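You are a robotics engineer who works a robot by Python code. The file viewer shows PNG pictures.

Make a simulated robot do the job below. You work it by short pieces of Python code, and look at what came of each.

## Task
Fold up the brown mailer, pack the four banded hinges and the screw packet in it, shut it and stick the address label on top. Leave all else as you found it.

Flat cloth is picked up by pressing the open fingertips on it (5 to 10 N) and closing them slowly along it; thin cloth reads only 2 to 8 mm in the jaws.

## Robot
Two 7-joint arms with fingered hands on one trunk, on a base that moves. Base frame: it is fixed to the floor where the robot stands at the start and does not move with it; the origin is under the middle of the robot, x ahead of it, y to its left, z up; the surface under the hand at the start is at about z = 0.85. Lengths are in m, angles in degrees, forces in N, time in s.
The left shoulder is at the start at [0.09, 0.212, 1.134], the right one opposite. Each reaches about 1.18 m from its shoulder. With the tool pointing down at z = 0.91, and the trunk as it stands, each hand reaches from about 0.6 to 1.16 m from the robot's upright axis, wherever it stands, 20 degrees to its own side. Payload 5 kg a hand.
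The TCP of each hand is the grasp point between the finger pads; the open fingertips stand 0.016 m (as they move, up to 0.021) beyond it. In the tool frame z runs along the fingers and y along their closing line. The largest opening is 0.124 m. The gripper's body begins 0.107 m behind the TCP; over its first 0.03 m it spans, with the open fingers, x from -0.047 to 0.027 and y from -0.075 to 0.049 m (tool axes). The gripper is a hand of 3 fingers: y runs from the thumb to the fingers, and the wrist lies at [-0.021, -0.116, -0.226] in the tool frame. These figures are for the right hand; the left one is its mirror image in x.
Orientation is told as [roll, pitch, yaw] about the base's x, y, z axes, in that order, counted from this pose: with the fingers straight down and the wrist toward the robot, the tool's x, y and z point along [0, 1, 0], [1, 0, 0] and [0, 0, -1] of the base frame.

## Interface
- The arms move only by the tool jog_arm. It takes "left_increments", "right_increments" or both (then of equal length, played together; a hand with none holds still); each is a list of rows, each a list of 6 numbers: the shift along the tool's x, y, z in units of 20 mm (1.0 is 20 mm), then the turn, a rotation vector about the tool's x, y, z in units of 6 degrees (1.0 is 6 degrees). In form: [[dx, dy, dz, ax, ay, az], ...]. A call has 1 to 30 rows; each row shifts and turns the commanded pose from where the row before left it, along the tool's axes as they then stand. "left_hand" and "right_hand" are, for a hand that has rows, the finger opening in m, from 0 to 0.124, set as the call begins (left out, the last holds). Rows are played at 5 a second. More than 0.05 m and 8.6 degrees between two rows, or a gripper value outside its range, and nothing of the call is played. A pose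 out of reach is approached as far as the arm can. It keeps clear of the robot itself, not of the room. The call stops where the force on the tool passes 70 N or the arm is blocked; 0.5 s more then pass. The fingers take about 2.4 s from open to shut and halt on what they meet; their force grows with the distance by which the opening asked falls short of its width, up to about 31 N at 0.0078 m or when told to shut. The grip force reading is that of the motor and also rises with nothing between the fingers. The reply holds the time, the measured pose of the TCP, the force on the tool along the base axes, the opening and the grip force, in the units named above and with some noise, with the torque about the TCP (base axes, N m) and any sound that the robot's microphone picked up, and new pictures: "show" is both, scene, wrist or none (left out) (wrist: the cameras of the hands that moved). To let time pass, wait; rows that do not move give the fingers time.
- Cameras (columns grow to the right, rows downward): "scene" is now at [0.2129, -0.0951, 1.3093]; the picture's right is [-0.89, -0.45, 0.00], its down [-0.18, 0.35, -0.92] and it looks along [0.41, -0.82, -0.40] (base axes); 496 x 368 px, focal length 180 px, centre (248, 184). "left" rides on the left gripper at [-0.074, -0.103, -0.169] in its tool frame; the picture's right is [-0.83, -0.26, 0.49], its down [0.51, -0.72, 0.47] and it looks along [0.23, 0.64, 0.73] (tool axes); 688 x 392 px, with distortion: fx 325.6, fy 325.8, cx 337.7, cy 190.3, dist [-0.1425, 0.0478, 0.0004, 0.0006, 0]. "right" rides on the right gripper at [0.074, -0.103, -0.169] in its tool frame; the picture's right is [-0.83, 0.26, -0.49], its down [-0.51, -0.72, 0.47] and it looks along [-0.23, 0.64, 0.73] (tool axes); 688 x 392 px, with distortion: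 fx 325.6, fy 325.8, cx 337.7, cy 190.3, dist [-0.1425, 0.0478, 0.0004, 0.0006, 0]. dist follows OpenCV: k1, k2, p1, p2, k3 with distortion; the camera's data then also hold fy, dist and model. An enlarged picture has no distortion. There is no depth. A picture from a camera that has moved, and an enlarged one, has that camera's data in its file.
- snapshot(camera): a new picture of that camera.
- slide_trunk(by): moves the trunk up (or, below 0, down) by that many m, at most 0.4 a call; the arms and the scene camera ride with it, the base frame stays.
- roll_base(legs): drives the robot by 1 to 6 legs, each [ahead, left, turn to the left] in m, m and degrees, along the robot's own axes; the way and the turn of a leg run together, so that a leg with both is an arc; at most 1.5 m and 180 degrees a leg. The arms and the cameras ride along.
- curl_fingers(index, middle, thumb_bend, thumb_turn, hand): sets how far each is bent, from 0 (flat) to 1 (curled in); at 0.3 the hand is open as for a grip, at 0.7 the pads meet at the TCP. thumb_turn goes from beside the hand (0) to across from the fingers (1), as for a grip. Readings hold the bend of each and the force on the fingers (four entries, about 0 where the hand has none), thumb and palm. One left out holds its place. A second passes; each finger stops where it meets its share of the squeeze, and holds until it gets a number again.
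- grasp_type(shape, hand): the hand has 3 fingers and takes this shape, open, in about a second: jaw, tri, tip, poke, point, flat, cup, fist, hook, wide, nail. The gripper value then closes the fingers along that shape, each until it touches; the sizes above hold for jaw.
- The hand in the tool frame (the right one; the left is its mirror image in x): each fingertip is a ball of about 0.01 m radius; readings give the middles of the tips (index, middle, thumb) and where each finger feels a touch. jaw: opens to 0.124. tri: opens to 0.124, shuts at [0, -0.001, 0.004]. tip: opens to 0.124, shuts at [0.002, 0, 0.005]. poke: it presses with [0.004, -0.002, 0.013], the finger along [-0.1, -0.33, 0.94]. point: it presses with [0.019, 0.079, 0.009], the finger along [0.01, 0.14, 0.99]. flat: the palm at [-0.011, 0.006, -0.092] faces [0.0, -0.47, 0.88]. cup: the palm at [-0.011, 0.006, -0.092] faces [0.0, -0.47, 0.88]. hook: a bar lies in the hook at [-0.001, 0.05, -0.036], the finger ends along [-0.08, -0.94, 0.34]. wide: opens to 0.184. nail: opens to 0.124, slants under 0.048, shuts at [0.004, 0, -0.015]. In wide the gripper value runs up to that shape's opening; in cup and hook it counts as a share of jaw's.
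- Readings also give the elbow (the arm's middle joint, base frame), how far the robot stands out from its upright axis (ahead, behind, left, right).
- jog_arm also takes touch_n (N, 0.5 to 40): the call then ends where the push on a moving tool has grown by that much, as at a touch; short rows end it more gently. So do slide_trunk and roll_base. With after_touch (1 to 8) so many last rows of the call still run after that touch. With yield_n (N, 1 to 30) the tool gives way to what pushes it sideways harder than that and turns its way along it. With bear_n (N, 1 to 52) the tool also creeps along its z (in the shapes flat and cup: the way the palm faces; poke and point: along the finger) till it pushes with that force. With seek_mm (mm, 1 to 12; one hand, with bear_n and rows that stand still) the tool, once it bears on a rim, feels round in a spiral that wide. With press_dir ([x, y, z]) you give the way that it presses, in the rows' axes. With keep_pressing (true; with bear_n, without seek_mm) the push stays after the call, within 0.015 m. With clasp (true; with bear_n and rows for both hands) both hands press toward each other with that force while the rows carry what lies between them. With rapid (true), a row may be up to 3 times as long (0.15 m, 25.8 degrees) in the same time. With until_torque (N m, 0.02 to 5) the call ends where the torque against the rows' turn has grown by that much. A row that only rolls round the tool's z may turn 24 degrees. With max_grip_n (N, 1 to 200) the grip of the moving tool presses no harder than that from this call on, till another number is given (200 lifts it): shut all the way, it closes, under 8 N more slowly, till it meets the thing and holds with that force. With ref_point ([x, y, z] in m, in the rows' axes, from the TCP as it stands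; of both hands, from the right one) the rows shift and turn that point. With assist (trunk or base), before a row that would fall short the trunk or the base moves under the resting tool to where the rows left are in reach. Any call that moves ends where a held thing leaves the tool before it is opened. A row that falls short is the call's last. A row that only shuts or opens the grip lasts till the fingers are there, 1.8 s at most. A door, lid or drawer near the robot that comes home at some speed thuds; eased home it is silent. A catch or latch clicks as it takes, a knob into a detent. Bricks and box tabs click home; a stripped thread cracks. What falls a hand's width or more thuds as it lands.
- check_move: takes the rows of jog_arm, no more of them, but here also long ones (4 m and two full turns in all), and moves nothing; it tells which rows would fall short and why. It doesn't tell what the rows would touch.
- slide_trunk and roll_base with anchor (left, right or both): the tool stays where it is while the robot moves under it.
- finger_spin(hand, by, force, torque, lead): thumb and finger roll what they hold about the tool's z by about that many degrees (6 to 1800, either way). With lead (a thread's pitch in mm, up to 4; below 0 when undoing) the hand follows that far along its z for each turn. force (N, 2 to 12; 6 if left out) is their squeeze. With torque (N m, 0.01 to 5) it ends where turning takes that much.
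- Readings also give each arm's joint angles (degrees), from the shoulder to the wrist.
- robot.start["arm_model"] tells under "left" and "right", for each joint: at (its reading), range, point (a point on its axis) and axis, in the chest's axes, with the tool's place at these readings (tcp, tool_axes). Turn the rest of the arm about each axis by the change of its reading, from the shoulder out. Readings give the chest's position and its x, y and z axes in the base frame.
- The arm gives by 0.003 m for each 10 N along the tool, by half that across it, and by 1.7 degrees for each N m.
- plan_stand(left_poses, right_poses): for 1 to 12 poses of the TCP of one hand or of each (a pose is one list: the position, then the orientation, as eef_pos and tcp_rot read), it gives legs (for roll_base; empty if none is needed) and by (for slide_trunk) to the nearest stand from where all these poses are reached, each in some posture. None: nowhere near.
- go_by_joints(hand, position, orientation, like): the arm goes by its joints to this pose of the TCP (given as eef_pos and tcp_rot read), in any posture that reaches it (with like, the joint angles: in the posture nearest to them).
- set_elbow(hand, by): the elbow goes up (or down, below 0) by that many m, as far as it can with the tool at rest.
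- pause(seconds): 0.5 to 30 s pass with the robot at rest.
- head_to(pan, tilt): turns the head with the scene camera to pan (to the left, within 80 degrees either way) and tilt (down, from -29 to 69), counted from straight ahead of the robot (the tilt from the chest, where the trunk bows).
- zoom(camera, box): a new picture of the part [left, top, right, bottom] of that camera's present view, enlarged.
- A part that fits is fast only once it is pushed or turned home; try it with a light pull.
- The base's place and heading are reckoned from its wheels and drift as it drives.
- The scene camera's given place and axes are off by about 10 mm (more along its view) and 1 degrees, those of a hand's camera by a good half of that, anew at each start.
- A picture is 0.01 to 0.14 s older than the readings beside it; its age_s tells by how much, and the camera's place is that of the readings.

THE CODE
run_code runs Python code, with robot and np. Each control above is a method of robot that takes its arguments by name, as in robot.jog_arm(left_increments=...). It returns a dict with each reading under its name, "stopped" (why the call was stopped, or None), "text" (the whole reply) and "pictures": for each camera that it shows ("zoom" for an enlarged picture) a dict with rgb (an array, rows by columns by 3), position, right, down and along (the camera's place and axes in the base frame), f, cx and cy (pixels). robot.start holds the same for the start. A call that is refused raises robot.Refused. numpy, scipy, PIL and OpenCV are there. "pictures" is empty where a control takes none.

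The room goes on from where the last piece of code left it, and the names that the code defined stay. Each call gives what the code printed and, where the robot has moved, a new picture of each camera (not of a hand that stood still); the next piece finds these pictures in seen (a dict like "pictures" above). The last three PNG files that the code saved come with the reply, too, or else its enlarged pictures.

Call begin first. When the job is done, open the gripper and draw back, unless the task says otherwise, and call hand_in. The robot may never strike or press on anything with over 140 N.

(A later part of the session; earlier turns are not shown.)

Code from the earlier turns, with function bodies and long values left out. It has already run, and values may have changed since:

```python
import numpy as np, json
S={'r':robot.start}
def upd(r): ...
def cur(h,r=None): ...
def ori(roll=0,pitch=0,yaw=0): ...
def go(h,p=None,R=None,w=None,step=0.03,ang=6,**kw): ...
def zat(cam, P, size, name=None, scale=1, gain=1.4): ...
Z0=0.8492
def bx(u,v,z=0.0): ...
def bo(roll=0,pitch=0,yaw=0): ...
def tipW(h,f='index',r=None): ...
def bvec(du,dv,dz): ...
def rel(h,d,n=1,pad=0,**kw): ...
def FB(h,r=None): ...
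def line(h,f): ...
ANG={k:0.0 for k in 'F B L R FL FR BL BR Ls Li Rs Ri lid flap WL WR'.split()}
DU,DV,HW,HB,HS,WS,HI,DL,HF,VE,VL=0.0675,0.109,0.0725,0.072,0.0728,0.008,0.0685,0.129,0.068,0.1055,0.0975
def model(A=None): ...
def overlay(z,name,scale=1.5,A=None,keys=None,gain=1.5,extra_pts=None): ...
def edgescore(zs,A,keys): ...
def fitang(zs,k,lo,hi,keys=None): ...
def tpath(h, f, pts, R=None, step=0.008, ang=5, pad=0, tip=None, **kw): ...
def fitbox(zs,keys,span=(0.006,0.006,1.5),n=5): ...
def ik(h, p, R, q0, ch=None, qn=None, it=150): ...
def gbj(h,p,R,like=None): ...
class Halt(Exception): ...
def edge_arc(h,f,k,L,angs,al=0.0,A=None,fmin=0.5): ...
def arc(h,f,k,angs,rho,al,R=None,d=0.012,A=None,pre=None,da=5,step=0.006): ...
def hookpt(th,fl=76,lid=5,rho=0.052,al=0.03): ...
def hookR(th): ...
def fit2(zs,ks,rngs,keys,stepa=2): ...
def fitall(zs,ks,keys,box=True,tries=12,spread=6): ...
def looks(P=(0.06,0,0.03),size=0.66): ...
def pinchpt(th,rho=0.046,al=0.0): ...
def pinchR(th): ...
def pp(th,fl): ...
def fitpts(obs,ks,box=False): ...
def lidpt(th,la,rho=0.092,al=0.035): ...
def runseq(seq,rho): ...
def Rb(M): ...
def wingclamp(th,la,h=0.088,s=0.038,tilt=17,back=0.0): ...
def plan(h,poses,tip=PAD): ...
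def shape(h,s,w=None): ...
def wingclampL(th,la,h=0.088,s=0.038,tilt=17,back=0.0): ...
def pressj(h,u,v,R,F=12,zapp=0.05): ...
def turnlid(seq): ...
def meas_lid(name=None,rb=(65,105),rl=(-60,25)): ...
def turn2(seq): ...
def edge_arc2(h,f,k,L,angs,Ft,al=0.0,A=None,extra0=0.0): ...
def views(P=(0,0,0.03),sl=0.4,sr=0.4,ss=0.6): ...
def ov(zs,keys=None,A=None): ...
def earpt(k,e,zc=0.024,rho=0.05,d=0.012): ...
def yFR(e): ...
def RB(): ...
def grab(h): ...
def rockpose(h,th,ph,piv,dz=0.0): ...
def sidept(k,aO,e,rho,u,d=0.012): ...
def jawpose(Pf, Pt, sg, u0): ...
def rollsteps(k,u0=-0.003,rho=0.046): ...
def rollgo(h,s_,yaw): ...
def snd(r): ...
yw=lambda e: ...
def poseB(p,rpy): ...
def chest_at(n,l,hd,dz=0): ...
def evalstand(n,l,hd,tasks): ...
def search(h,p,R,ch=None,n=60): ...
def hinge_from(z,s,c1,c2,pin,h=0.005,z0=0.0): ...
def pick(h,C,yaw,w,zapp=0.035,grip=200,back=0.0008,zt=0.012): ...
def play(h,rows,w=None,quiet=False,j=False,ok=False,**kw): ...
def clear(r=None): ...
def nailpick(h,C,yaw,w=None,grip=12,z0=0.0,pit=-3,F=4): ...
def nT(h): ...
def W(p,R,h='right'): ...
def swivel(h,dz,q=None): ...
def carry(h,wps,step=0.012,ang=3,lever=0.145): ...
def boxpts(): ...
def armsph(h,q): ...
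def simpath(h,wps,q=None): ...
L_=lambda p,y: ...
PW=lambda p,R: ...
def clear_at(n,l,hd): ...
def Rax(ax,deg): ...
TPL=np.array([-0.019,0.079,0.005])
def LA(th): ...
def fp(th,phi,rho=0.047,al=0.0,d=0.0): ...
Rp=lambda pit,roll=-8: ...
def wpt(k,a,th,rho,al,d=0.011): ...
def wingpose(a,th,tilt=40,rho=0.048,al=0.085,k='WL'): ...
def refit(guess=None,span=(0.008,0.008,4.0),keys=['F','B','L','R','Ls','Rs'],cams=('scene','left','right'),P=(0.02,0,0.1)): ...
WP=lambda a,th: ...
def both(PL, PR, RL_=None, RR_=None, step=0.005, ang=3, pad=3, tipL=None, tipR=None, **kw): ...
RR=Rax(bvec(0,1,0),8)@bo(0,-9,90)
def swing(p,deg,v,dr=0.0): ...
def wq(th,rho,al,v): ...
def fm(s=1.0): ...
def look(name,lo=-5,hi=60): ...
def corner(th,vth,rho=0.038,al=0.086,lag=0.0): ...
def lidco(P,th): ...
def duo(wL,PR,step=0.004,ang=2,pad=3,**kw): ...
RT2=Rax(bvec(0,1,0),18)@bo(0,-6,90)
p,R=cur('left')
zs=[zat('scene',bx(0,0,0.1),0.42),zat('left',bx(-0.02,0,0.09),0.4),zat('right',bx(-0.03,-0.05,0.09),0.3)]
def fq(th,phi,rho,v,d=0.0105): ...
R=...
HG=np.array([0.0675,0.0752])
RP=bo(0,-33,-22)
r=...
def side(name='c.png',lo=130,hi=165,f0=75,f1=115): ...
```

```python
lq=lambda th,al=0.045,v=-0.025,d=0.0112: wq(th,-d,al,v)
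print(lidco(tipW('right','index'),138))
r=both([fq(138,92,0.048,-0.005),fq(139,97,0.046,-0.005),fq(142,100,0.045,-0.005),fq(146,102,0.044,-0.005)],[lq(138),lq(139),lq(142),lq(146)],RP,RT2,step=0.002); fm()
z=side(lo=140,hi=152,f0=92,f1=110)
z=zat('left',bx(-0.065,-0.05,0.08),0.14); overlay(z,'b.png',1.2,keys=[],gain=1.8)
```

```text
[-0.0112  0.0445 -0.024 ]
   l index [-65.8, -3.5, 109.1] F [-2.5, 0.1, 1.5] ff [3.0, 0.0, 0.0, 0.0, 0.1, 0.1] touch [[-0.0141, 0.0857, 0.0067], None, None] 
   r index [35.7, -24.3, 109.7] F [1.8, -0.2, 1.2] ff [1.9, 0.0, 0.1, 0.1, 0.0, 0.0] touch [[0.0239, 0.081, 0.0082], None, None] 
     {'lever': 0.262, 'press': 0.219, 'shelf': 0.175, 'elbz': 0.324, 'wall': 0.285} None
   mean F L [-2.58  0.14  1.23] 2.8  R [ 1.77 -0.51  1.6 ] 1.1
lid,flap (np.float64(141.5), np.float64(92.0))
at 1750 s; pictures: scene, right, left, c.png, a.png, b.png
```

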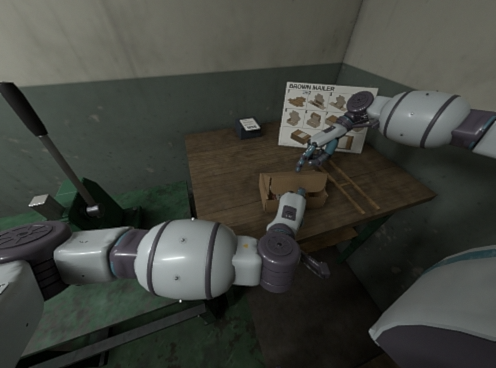

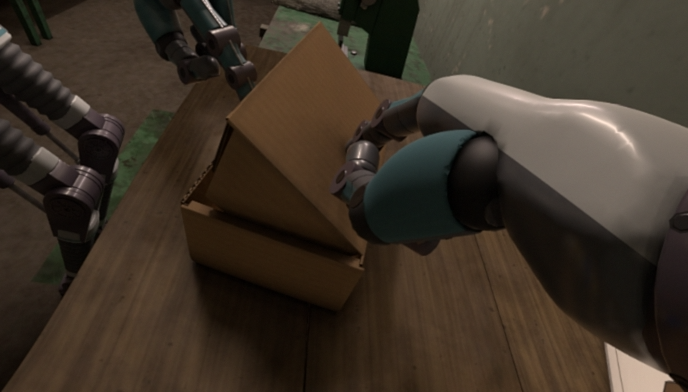

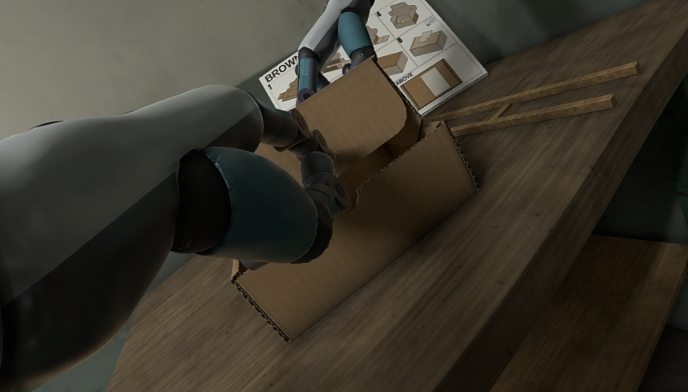

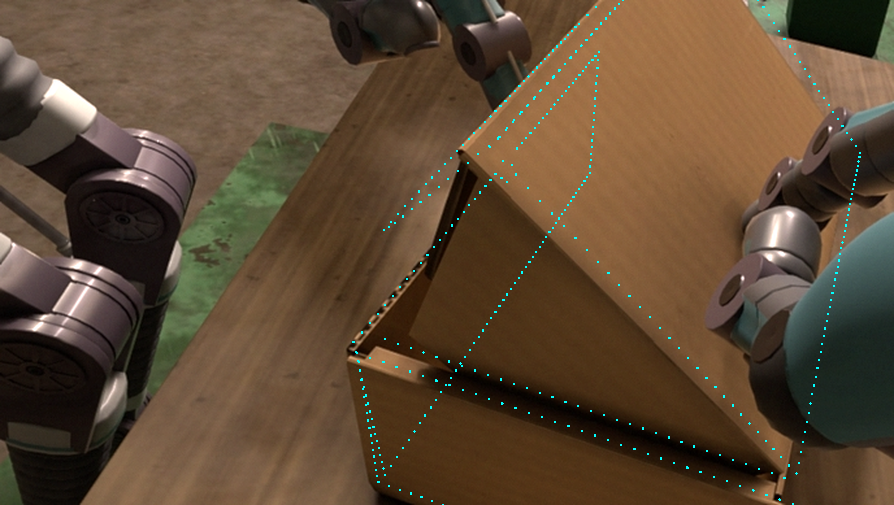

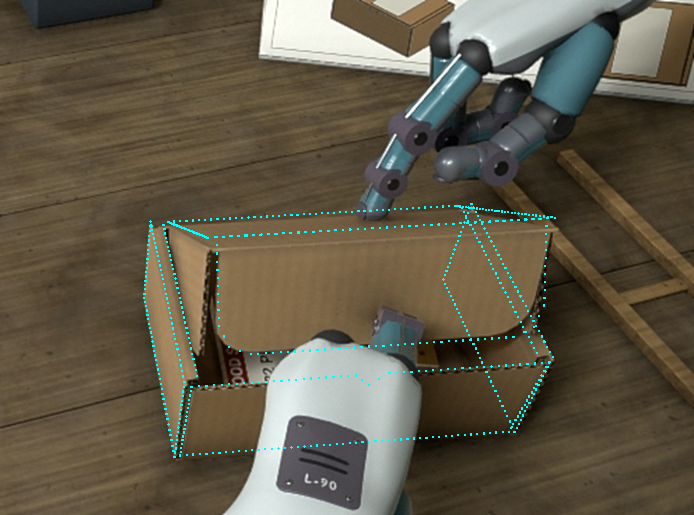

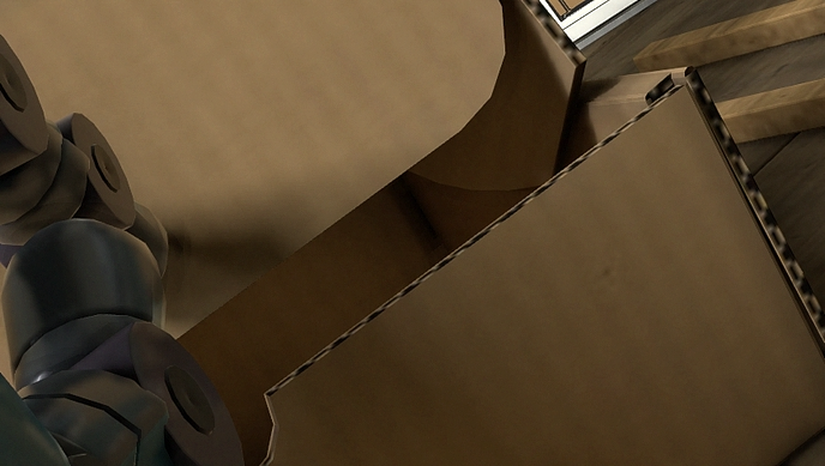

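```python
A={'lid':LA(145),'flap':102}
z1=zat('right',bx(-0.055,-0.085,0.1),0.14); z2=zat('scene',bx(-0.05,0.06,0.09),0.16); z3=zat('left',bx(-0.06,-0.05,0.09),0.16)
overlay(z1,'a.png',1.2,A=A,keys=['F','Rs','lid','flap'],gain=1.9); overlay(z2,'b.png',1.4,A=A,keys=['F','Ls','lid','flap'],gain=1.8); overlay(z3,'c.png',1.2,A=A,keys=['F','Rs','lid','flap'],gain=1.8)
print(fq(145,102,0.066,0,0.0015), fq(151,102,0.066,0,0.0015), model()[1]['F'][1])
```

```text
[np.float64(-0.06533962547375068), 0, np.float64(0.08902413665415777)] [np.float64(-0.06605693186662724), 0, np.float64(0.07506288467530128)] [-0.07129436 -0.1055      0.07540064]
at 1750 s; pictures: a.png, b.png, c.png
```

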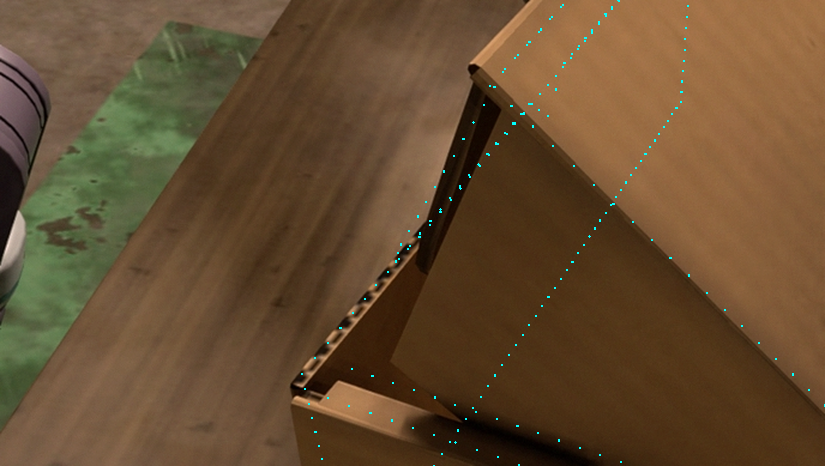

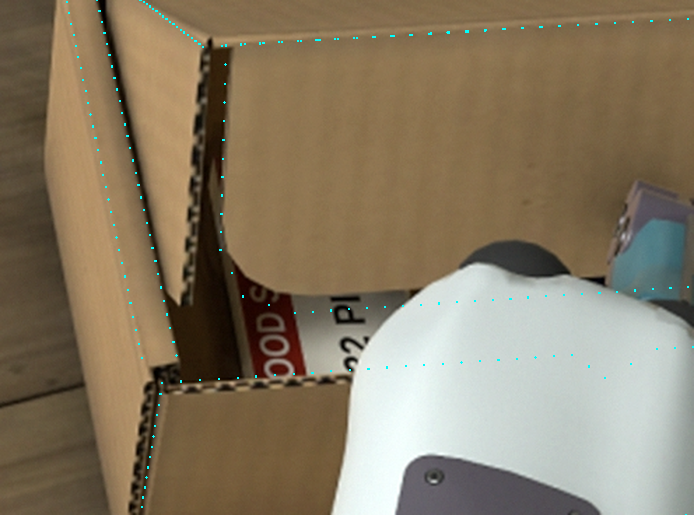

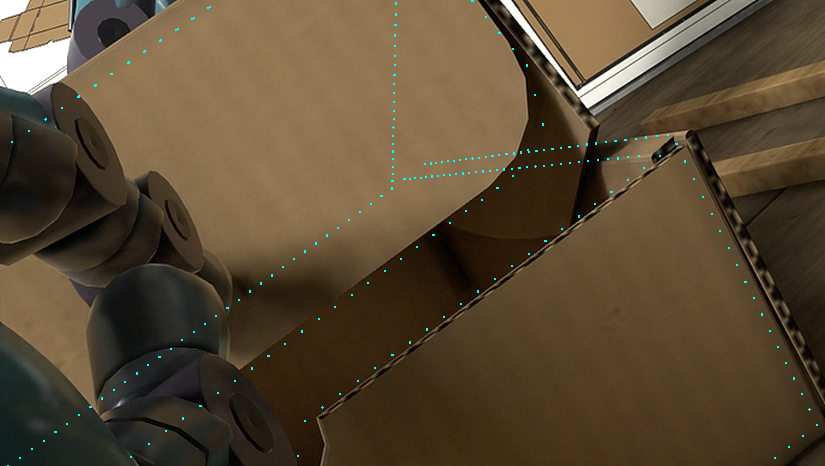

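```python
r=both([fq(149,101,0.0435,-0.004),fq(153,100,0.043,-0.003),fq(157.5,99,0.042,-0.003)],[lq(149),lq(153),lq(157.5)],RP,RT2,step=0.002,touch_n=4); fm()
A={'lid':LA(157),'flap':101}
z1=zat('right',bx(-0.055,-0.085,0.085),0.16); z2=zat('scene',bx(-0.03,0.0,0.08),0.32); z3=zat('left',bx(-0.06,-0.05,0.08),0.16)
overlay(z1,'a.png',1.2,A=A,keys=['lid','flap'],gain=1.9); overlay(z2,'b.png',1.4,A=A,keys=['lid','flap'],gain=1.8); overlay(z3,'c.png',1.2,A=A,keys=['lid','flap'],gain=1.8)
```

```text
l index [-71.5, -1.9, 84.7] F [-2.2, 0.3, 0.4] ff [1.7, 0.0, 0.0, 0.0, 0.0, 0.1] touch [[-0.0142, 0.086, 0.0076], None, None] 
   r index [31.7, -27.1, 102.0] F [2.6, 0.6, 3.2] ff [4.3, 0.0, 0.0, 0.1, 0.0, 0.1] touch [[0.0208, 0.0775, 0.0078], None, None] 
     {'lever': 0.265, 'press': 0.222, 'shelf': 0.174, 'elbz': 0.316, 'wall': 0.284} None
   mean F L [-2.19  0.33 -0.58] 2.3  R [2.94 0.97 3.22] 3.4
at 1755 s; pictures: scene, right, left, a.png, b.png, c.png
```

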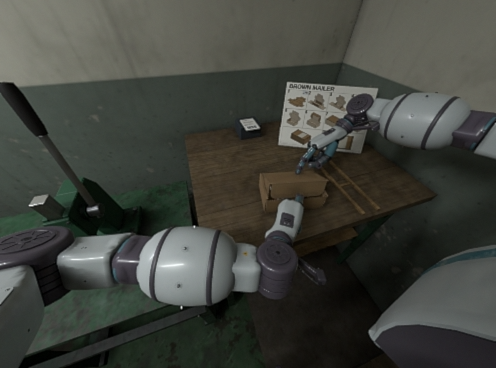

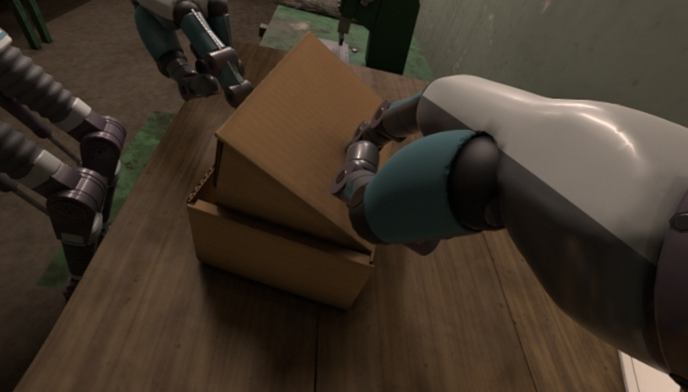

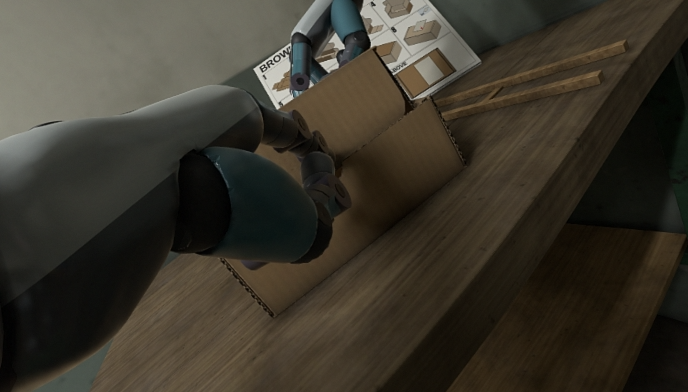

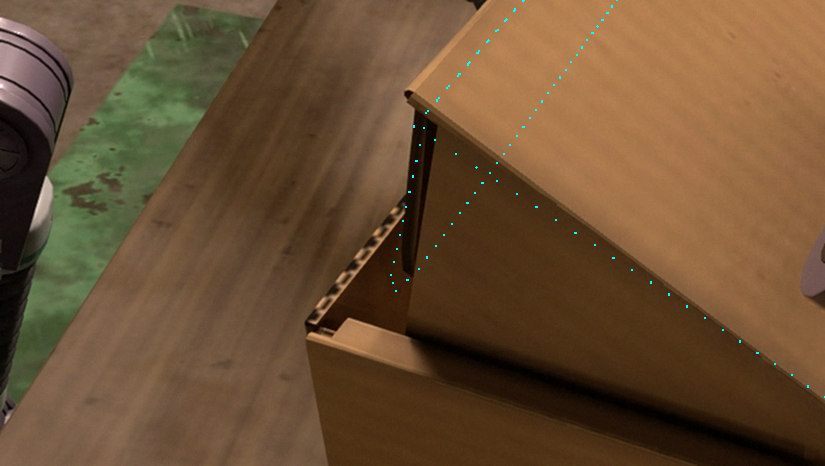

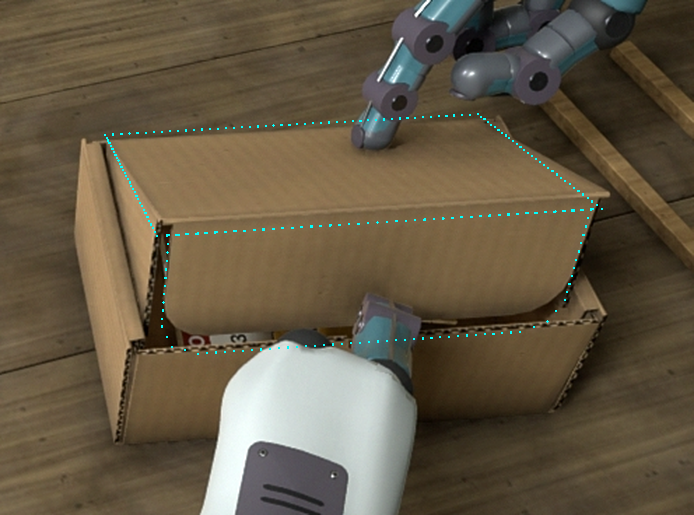

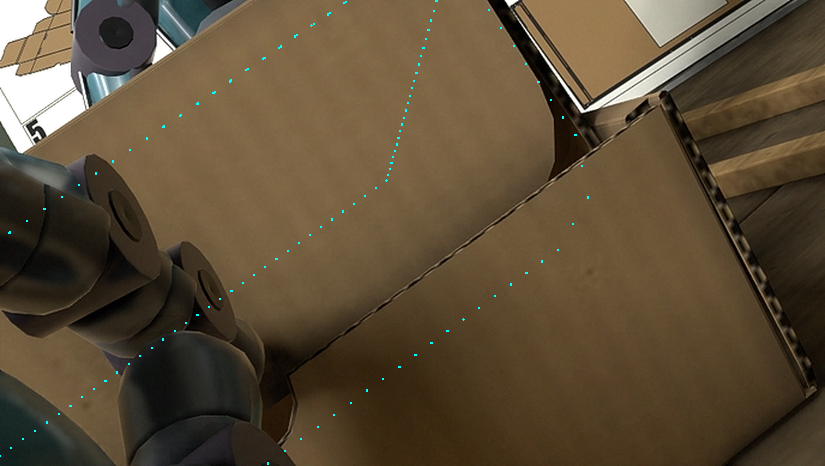

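```python
r=both([[-0.0725,-0.002,0.0845],[-0.074,-0.002,0.0845]],[lq(160),lq(163)],RP,RT2,step=0.001,touch_n=5); 
r=tpath('left','index',[[-0.08,-0.002,0.087],[-0.095,0.0,0.095]],RP,step=0.003,pad=2); fm()
z1=zat('right',bx(-0.055,-0.085,0.085),0.16); z2=zat('scene',bx(-0.03,0.0,0.08),0.32); z3=zat('left',bx(-0.06,-0.05,0.08),0.16)
fitang([z2],'lid',60,80,['lid']); ANG['flap']=95
overlay(z1,'a.png',1.2,keys=['lid'],gain=1.9); overlay(z2,'b.png',1.4,keys=['lid'],gain=1.8); overlay(z3,'c.png',1.2,keys=[],gain=1.8)
```

```text
l index [-72.8, -3.8, 84.6] F [-2.2, -0.1, -0.6] ff [2.4, 0.1, 0.0, 0.0, 0.0, 0.1] touch [[-0.0136, 0.0873, 0.0065], None, None] 
   r index [28.7, -25.3, 100.8] F [4.7, -1.1, 4.7] ff [6.1, 0.1, 0.0, 0.0, 0.0, 0.0] touch [[0.0195, 0.0783, 0.0076], None, None] 
     {'lever': 0.265, 'press': 0.221, 'shelf': 0.173, 'elbz': 0.315, 'wall': 0.283} None
   l index [-94.0, -0.4, 91.8] F [0.0, -0.0, 0.0] ff [0.0, 0.0, 0.1, 0.1, 0.0, 0.1] touch None 
   mean F L [0.06 0.02 0.16] 0.0  R [ 2.45 -0.45  3.93] 4.6
lid 70.0
at 1761 s; pictures: scene, right, left, a.png, b.png, c.png
```

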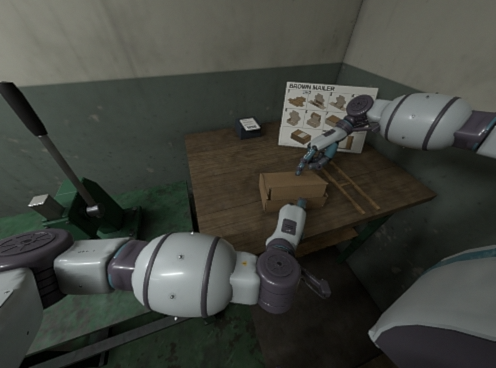

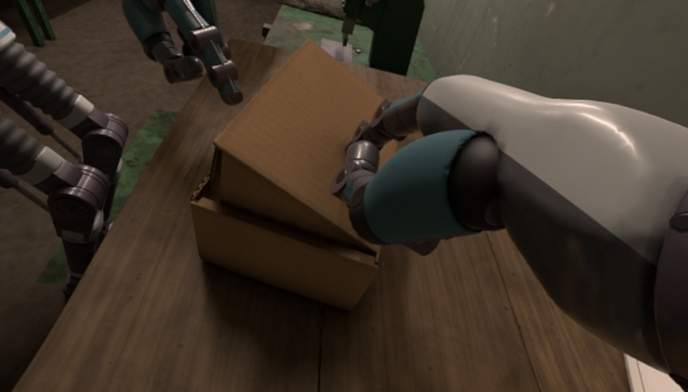

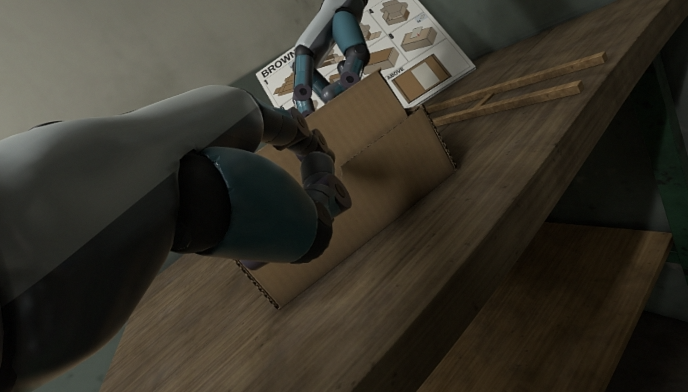

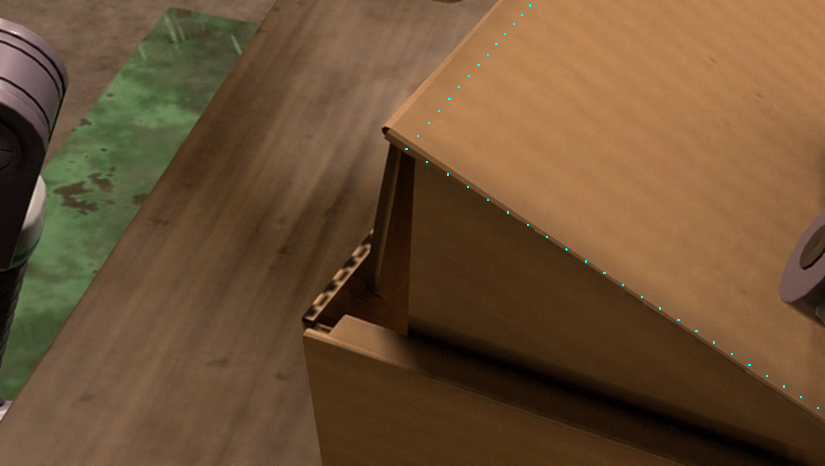

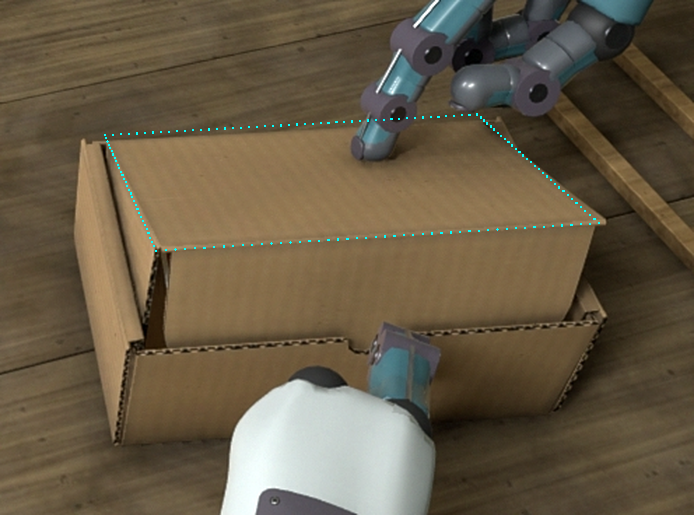

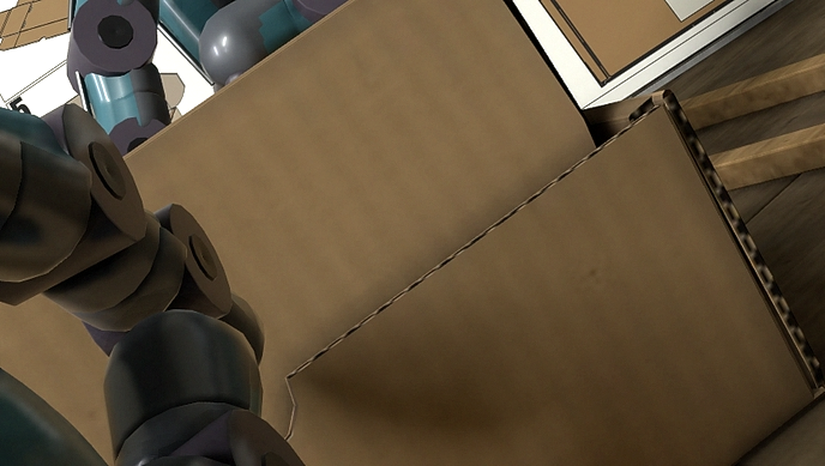

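```python
RP2=bo(0,-18,-30)
r=tpath('left','index',[[-0.095,0.005,0.145],[-0.04,0.01,0.14]],[RP,RP2],step=0.01,ang=3); print(clear())
for th in (160,165,170,174,177,180):
    r=tpath('left','index',[wq(th,-0.0105,0.108,0.01)],RP2,step=0.002,pad=3,touch_n=6); print('      th',th,'right',r['right_finger forces'][0],snd(r))
    if r['stopped']: break
z1=zat('right',bx(-0.03,-0.085,0.075),0.2); z2=zat('scene',bx(-0.01,0.0,0.07),0.32); z3=zat('left',bx(-0.04,-0.05,0.075),0.2)
overlay(z1,'a.png',1.2,keys=[],gain=1.9); overlay(z2,'b.png',1.4,keys=[],gain=1.8); overlay(z3,'c.png',1.2,keys=[],gain=1.8)
```

```text
l index [-41.6, 10.9, 143.2] F [-0.1, -0.8, -1.0] ff [0.0, 0.1, 0.1, 0.0, 0.0, 0.0] touch None 
{'lever': 0.255, 'press': 0.222, 'shelf': 0.174, 'elbz': 0.37, 'wall': 0.283}
   l index [-28.8, 10.5, 121.9] F [0.1, 0.1, 0.6] ff [0.8, 0.0, 0.0, 0.0, 0.0, 0.1] touch [[-0.0196, 0.0728, 0.0061], None, None] 
      th 160 right 3.8 []
   l index [-32.5, 9.2, 114.9] F [1.5, 0.5, 1.9] ff [2.1, 0.0, 0.0, 0.1, 0.1, 0.1] touch [[-0.0194, 0.0734, 0.0064], None, None] 
      th 165 right 0.3 []
   l index [-39.8, 9.9, 101.8] F [1.1, -0.3, 1.4] ff [1.6, 0.1, 0.0, 0.0, 0.0, 0.0] touch [[-0.0199, 0.0744, 0.0074], None, None] 
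      th 170 right 0.0 []
   l index [-39.1, 11.2, 96.3] F [-0.4, -0.2, 2.3] ff [1.7, 0.0, 0.1, 0.1, 0.0, 0.0] touch [[-0.0195, 0.074, 0.0081], None, None] 
      th 174 right 0.0 []
   l index [-38.2, 10.3, 92.6] F [-0.0, -0.1, 1.6] ff [1.5, 0.0, 0.1, 0.0, 0.0, 0.0] touch [[-0.019, 0.075, 0.0073], None, None] 
      th 177 right 0.0 []
   l index [-41.6, 7.0, 86.6] F [0.4, 0.8, 1.4] ff [1.1, 0.0, 0.0, 0.0, 0.0, 0.1] touch [[-0.0188, 0.075, 0.0082], None, None] 
      th 180 right 0.0 []
at 1776 s; pictures: scene, right, left, a.png, b.png, c.png
```

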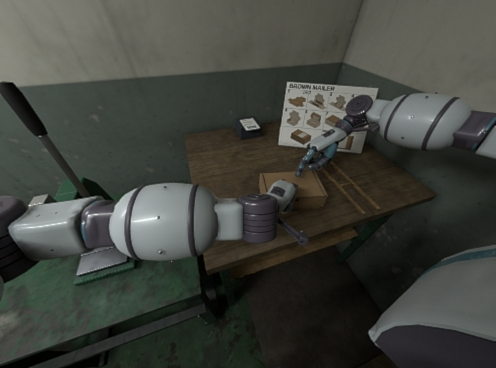

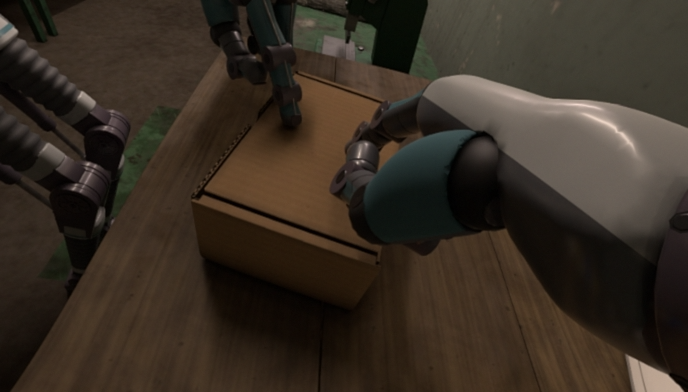

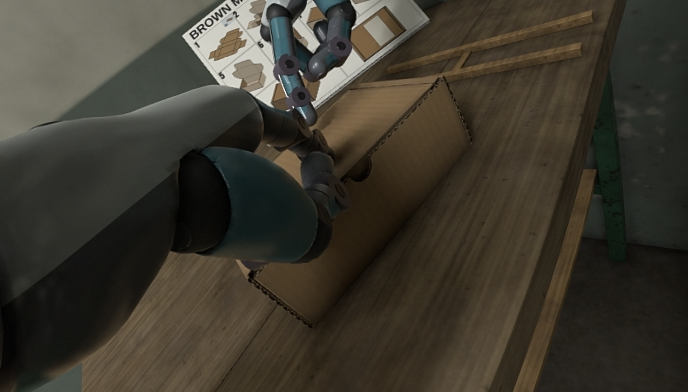

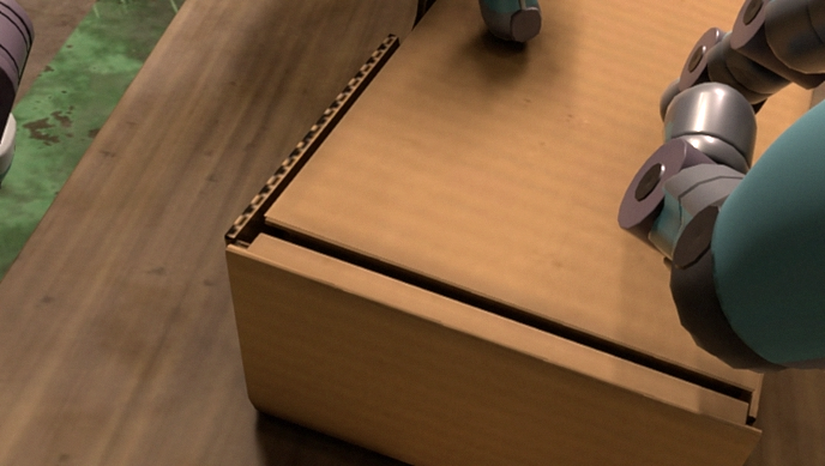

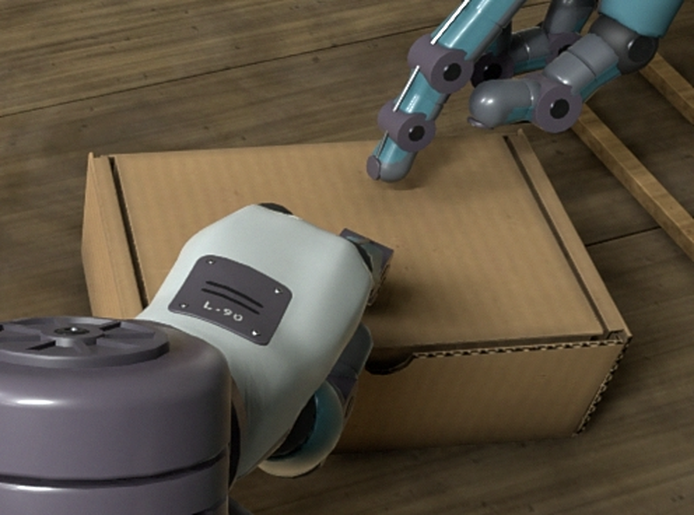

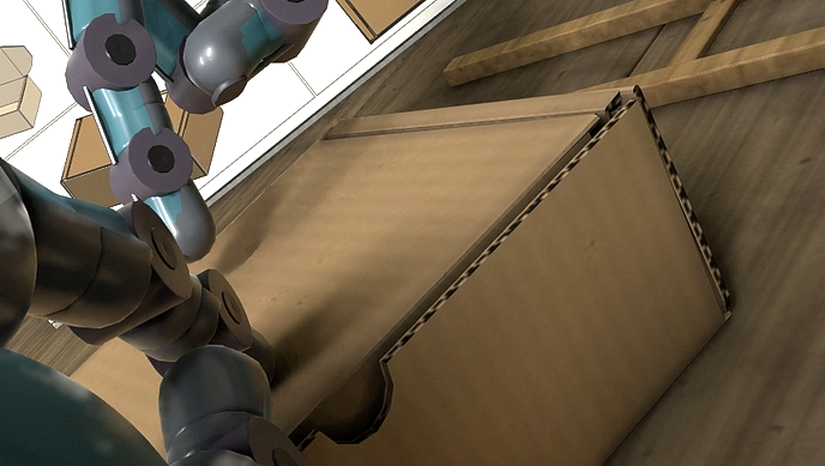

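```python
for k in range(4):
    r=rel('left',[0,0,-0.002],n=2,pad=3,touch_n=4,quiet=True); line('left','index'); print('     ',snd(r))
    if r['stopped'] or FB('left')[2]>4: break
fm(2.0)
for k in range(4):
    r=rel('left',[0,0,0.003],n=2,pad=3,quiet=True); line('left','index')
r=rel('left',[0,0,0.015],n=3,pad=3,quiet=True); line('left','index'); r=upd(robot.pause(seconds=3))
z1=zat('right',bx(-0.03,-0.085,0.075),0.2); z2=zat('scene',bx(-0.01,0.0,0.07),0.32); z3=zat('left',bx(-0.04,-0.05,0.075),0.2)
overlay(z1,'a.png',1.2,keys=[],gain=1.9); overlay(z2,'b.png',1.4,keys=[],gain=1.8); overlay(z3,'c.png',1.2,keys=[],gain=1.8)
```

```text
l index [-41.6, 5.8, 84.3] F [0.1, -0.4, 1.9] ff [1.8, 0.0, 0.0, 0.0, 0.1, 0.1] touch [[-0.0193, 0.0754, 0.0076], None, None] 
      []
   l index [-41.6, 5.9, 82.3] F [-0.5, -0.8, 1.6] ff [1.4, 0.0, 0.0, 0.1, 0.0, 0.0] touch [[-0.0179, 0.075, 0.0079], None, None] 
      []
   l index [-40.8, 6.8, 81.7] F [-0.2, -0.5, 2.1] ff [2.0, 0.0, 0.0, 0.0, 0.0, 0.0] touch [[-0.0179, 0.0766, 0.008], None, None] 
      []
   l index [-41.7, 6.9, 81.6] F [-1.3, 0.7, 4.8] ff [3.4, 0.1, 0.0, 0.1, 0.1, 0.0] touch [[-0.0192, 0.0741, 0.0074], None, None] STOP
      []
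   mean F L [ 0.41 -0.26  2.8 ] 3.0  R [-0.04 -0.07  0.04] 0.1
   l index [-41.9, 8.7, 82.3] F [-0.2, 0.1, 1.3] ff [0.9, 0.0, 0.0, 0.0, 0.1, 0.1] touch [[-0.0179, 0.0744, 0.009], None, None] 
   l index [-42.3, 7.5, 83.7] F [-0.0, -0.3, -0.3] ff [0.1, 0.0, 0.0, 0.1, 0.0, 0.0] touch None 
   l index [-41.2, 6.7, 87.3] F [0.1, -0.3, 0.0] ff [0.0, 0.1, 0.0, 0.1, 0.1, 0.0] touch None 
   l index [-40.6, 7.6, 90.7] F [0.1, 0.2, -0.2] ff [0.0, 0.0, 0.0, 0.1, 0.0, 0.0] touch None 
   l index [-41.3, 5.7, 105.8] F [0.1, -0.0, -0.1] ff [0.0, 0.0, 0.0, 0.0, 0.0, 0.0] touch None
at 1792 s; pictures: scene, left, a.png, b.png, c.png
```

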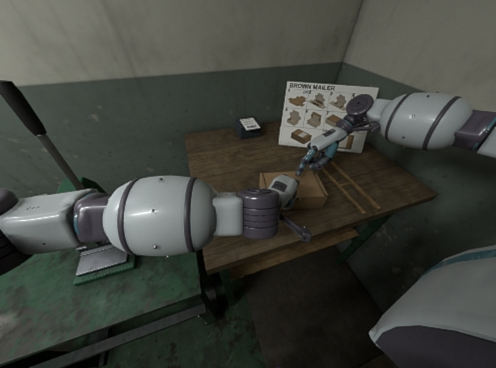

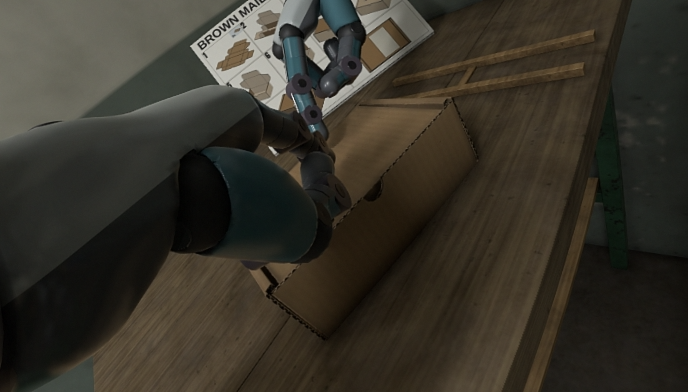

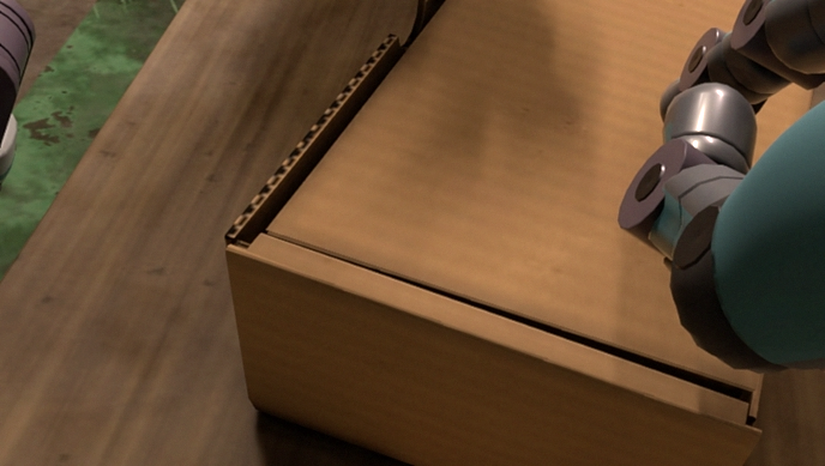

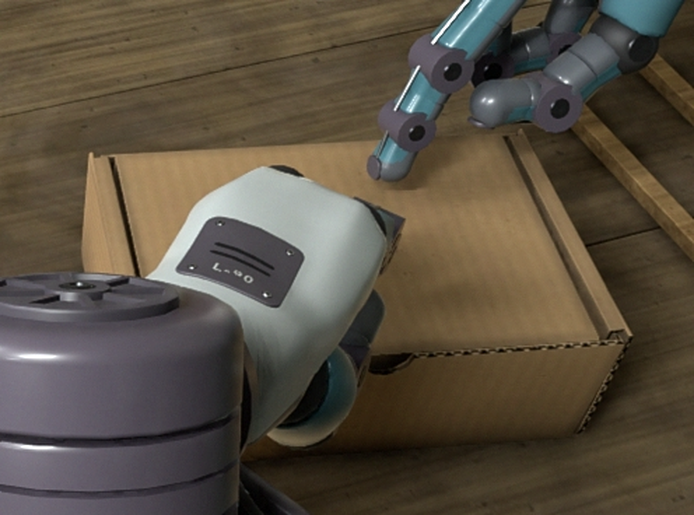

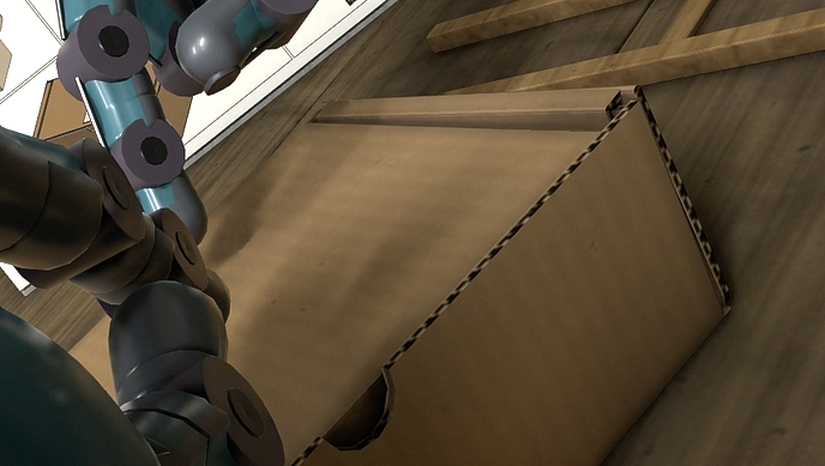

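```python
r=rel('right',[0,0,0.035],n=4,quiet=True)
carry('right',[(np.array([0.665,-0.705,Z0+0.125]),ori(0,0,78.4))],step=0.015)
carry('left',[(bx(-0.1,0.06,0.13),bo(0,-25,-30)),(np.array([0.6,-0.27,Z0+0.17]),ori(0,-30,-35))],step=0.015,ang=4,lever=0.16)
shape('left','jaw',0.03)
z=zat('scene',[0.86,-0.82,Z0+0.05],0.2,'a.png',2,1.3)
z=zat('left',[1.1,-0.46,Z0+0.07],0.2,'b.png',1.3,1.3)
z=zat('scene',bx(0,0,0.05),0.35,'c.png',1.5,1.7)
```

```text
[ 0.664 -0.706  0.124] 0.0 0.0 None el [ 0.24 -0.85  1.32] {'lever': 0.255, 'press': 0.214, 'shelf': 0.145, 'elbz': 0.401, 'wall': 0.256}
[ 0.553 -0.402  0.129] 0.0 0.0 None el [0.49 0.18 1.14] {'lever': 0.258, 'press': 0.214, 'shelf': 0.145, 'elbz': 0.404, 'wall': 0.255}
[ 0.6   -0.27   0.172] 0.0 0.1 None el [0.43 0.31 1.17] {'lever': 0.32, 'press': 0.266, 'shelf': 0.145, 'elbz': 0.429, 'wall': 0.255}
at 1805 s; pictures: scene, right, left, a.png, b.png, c.png
```

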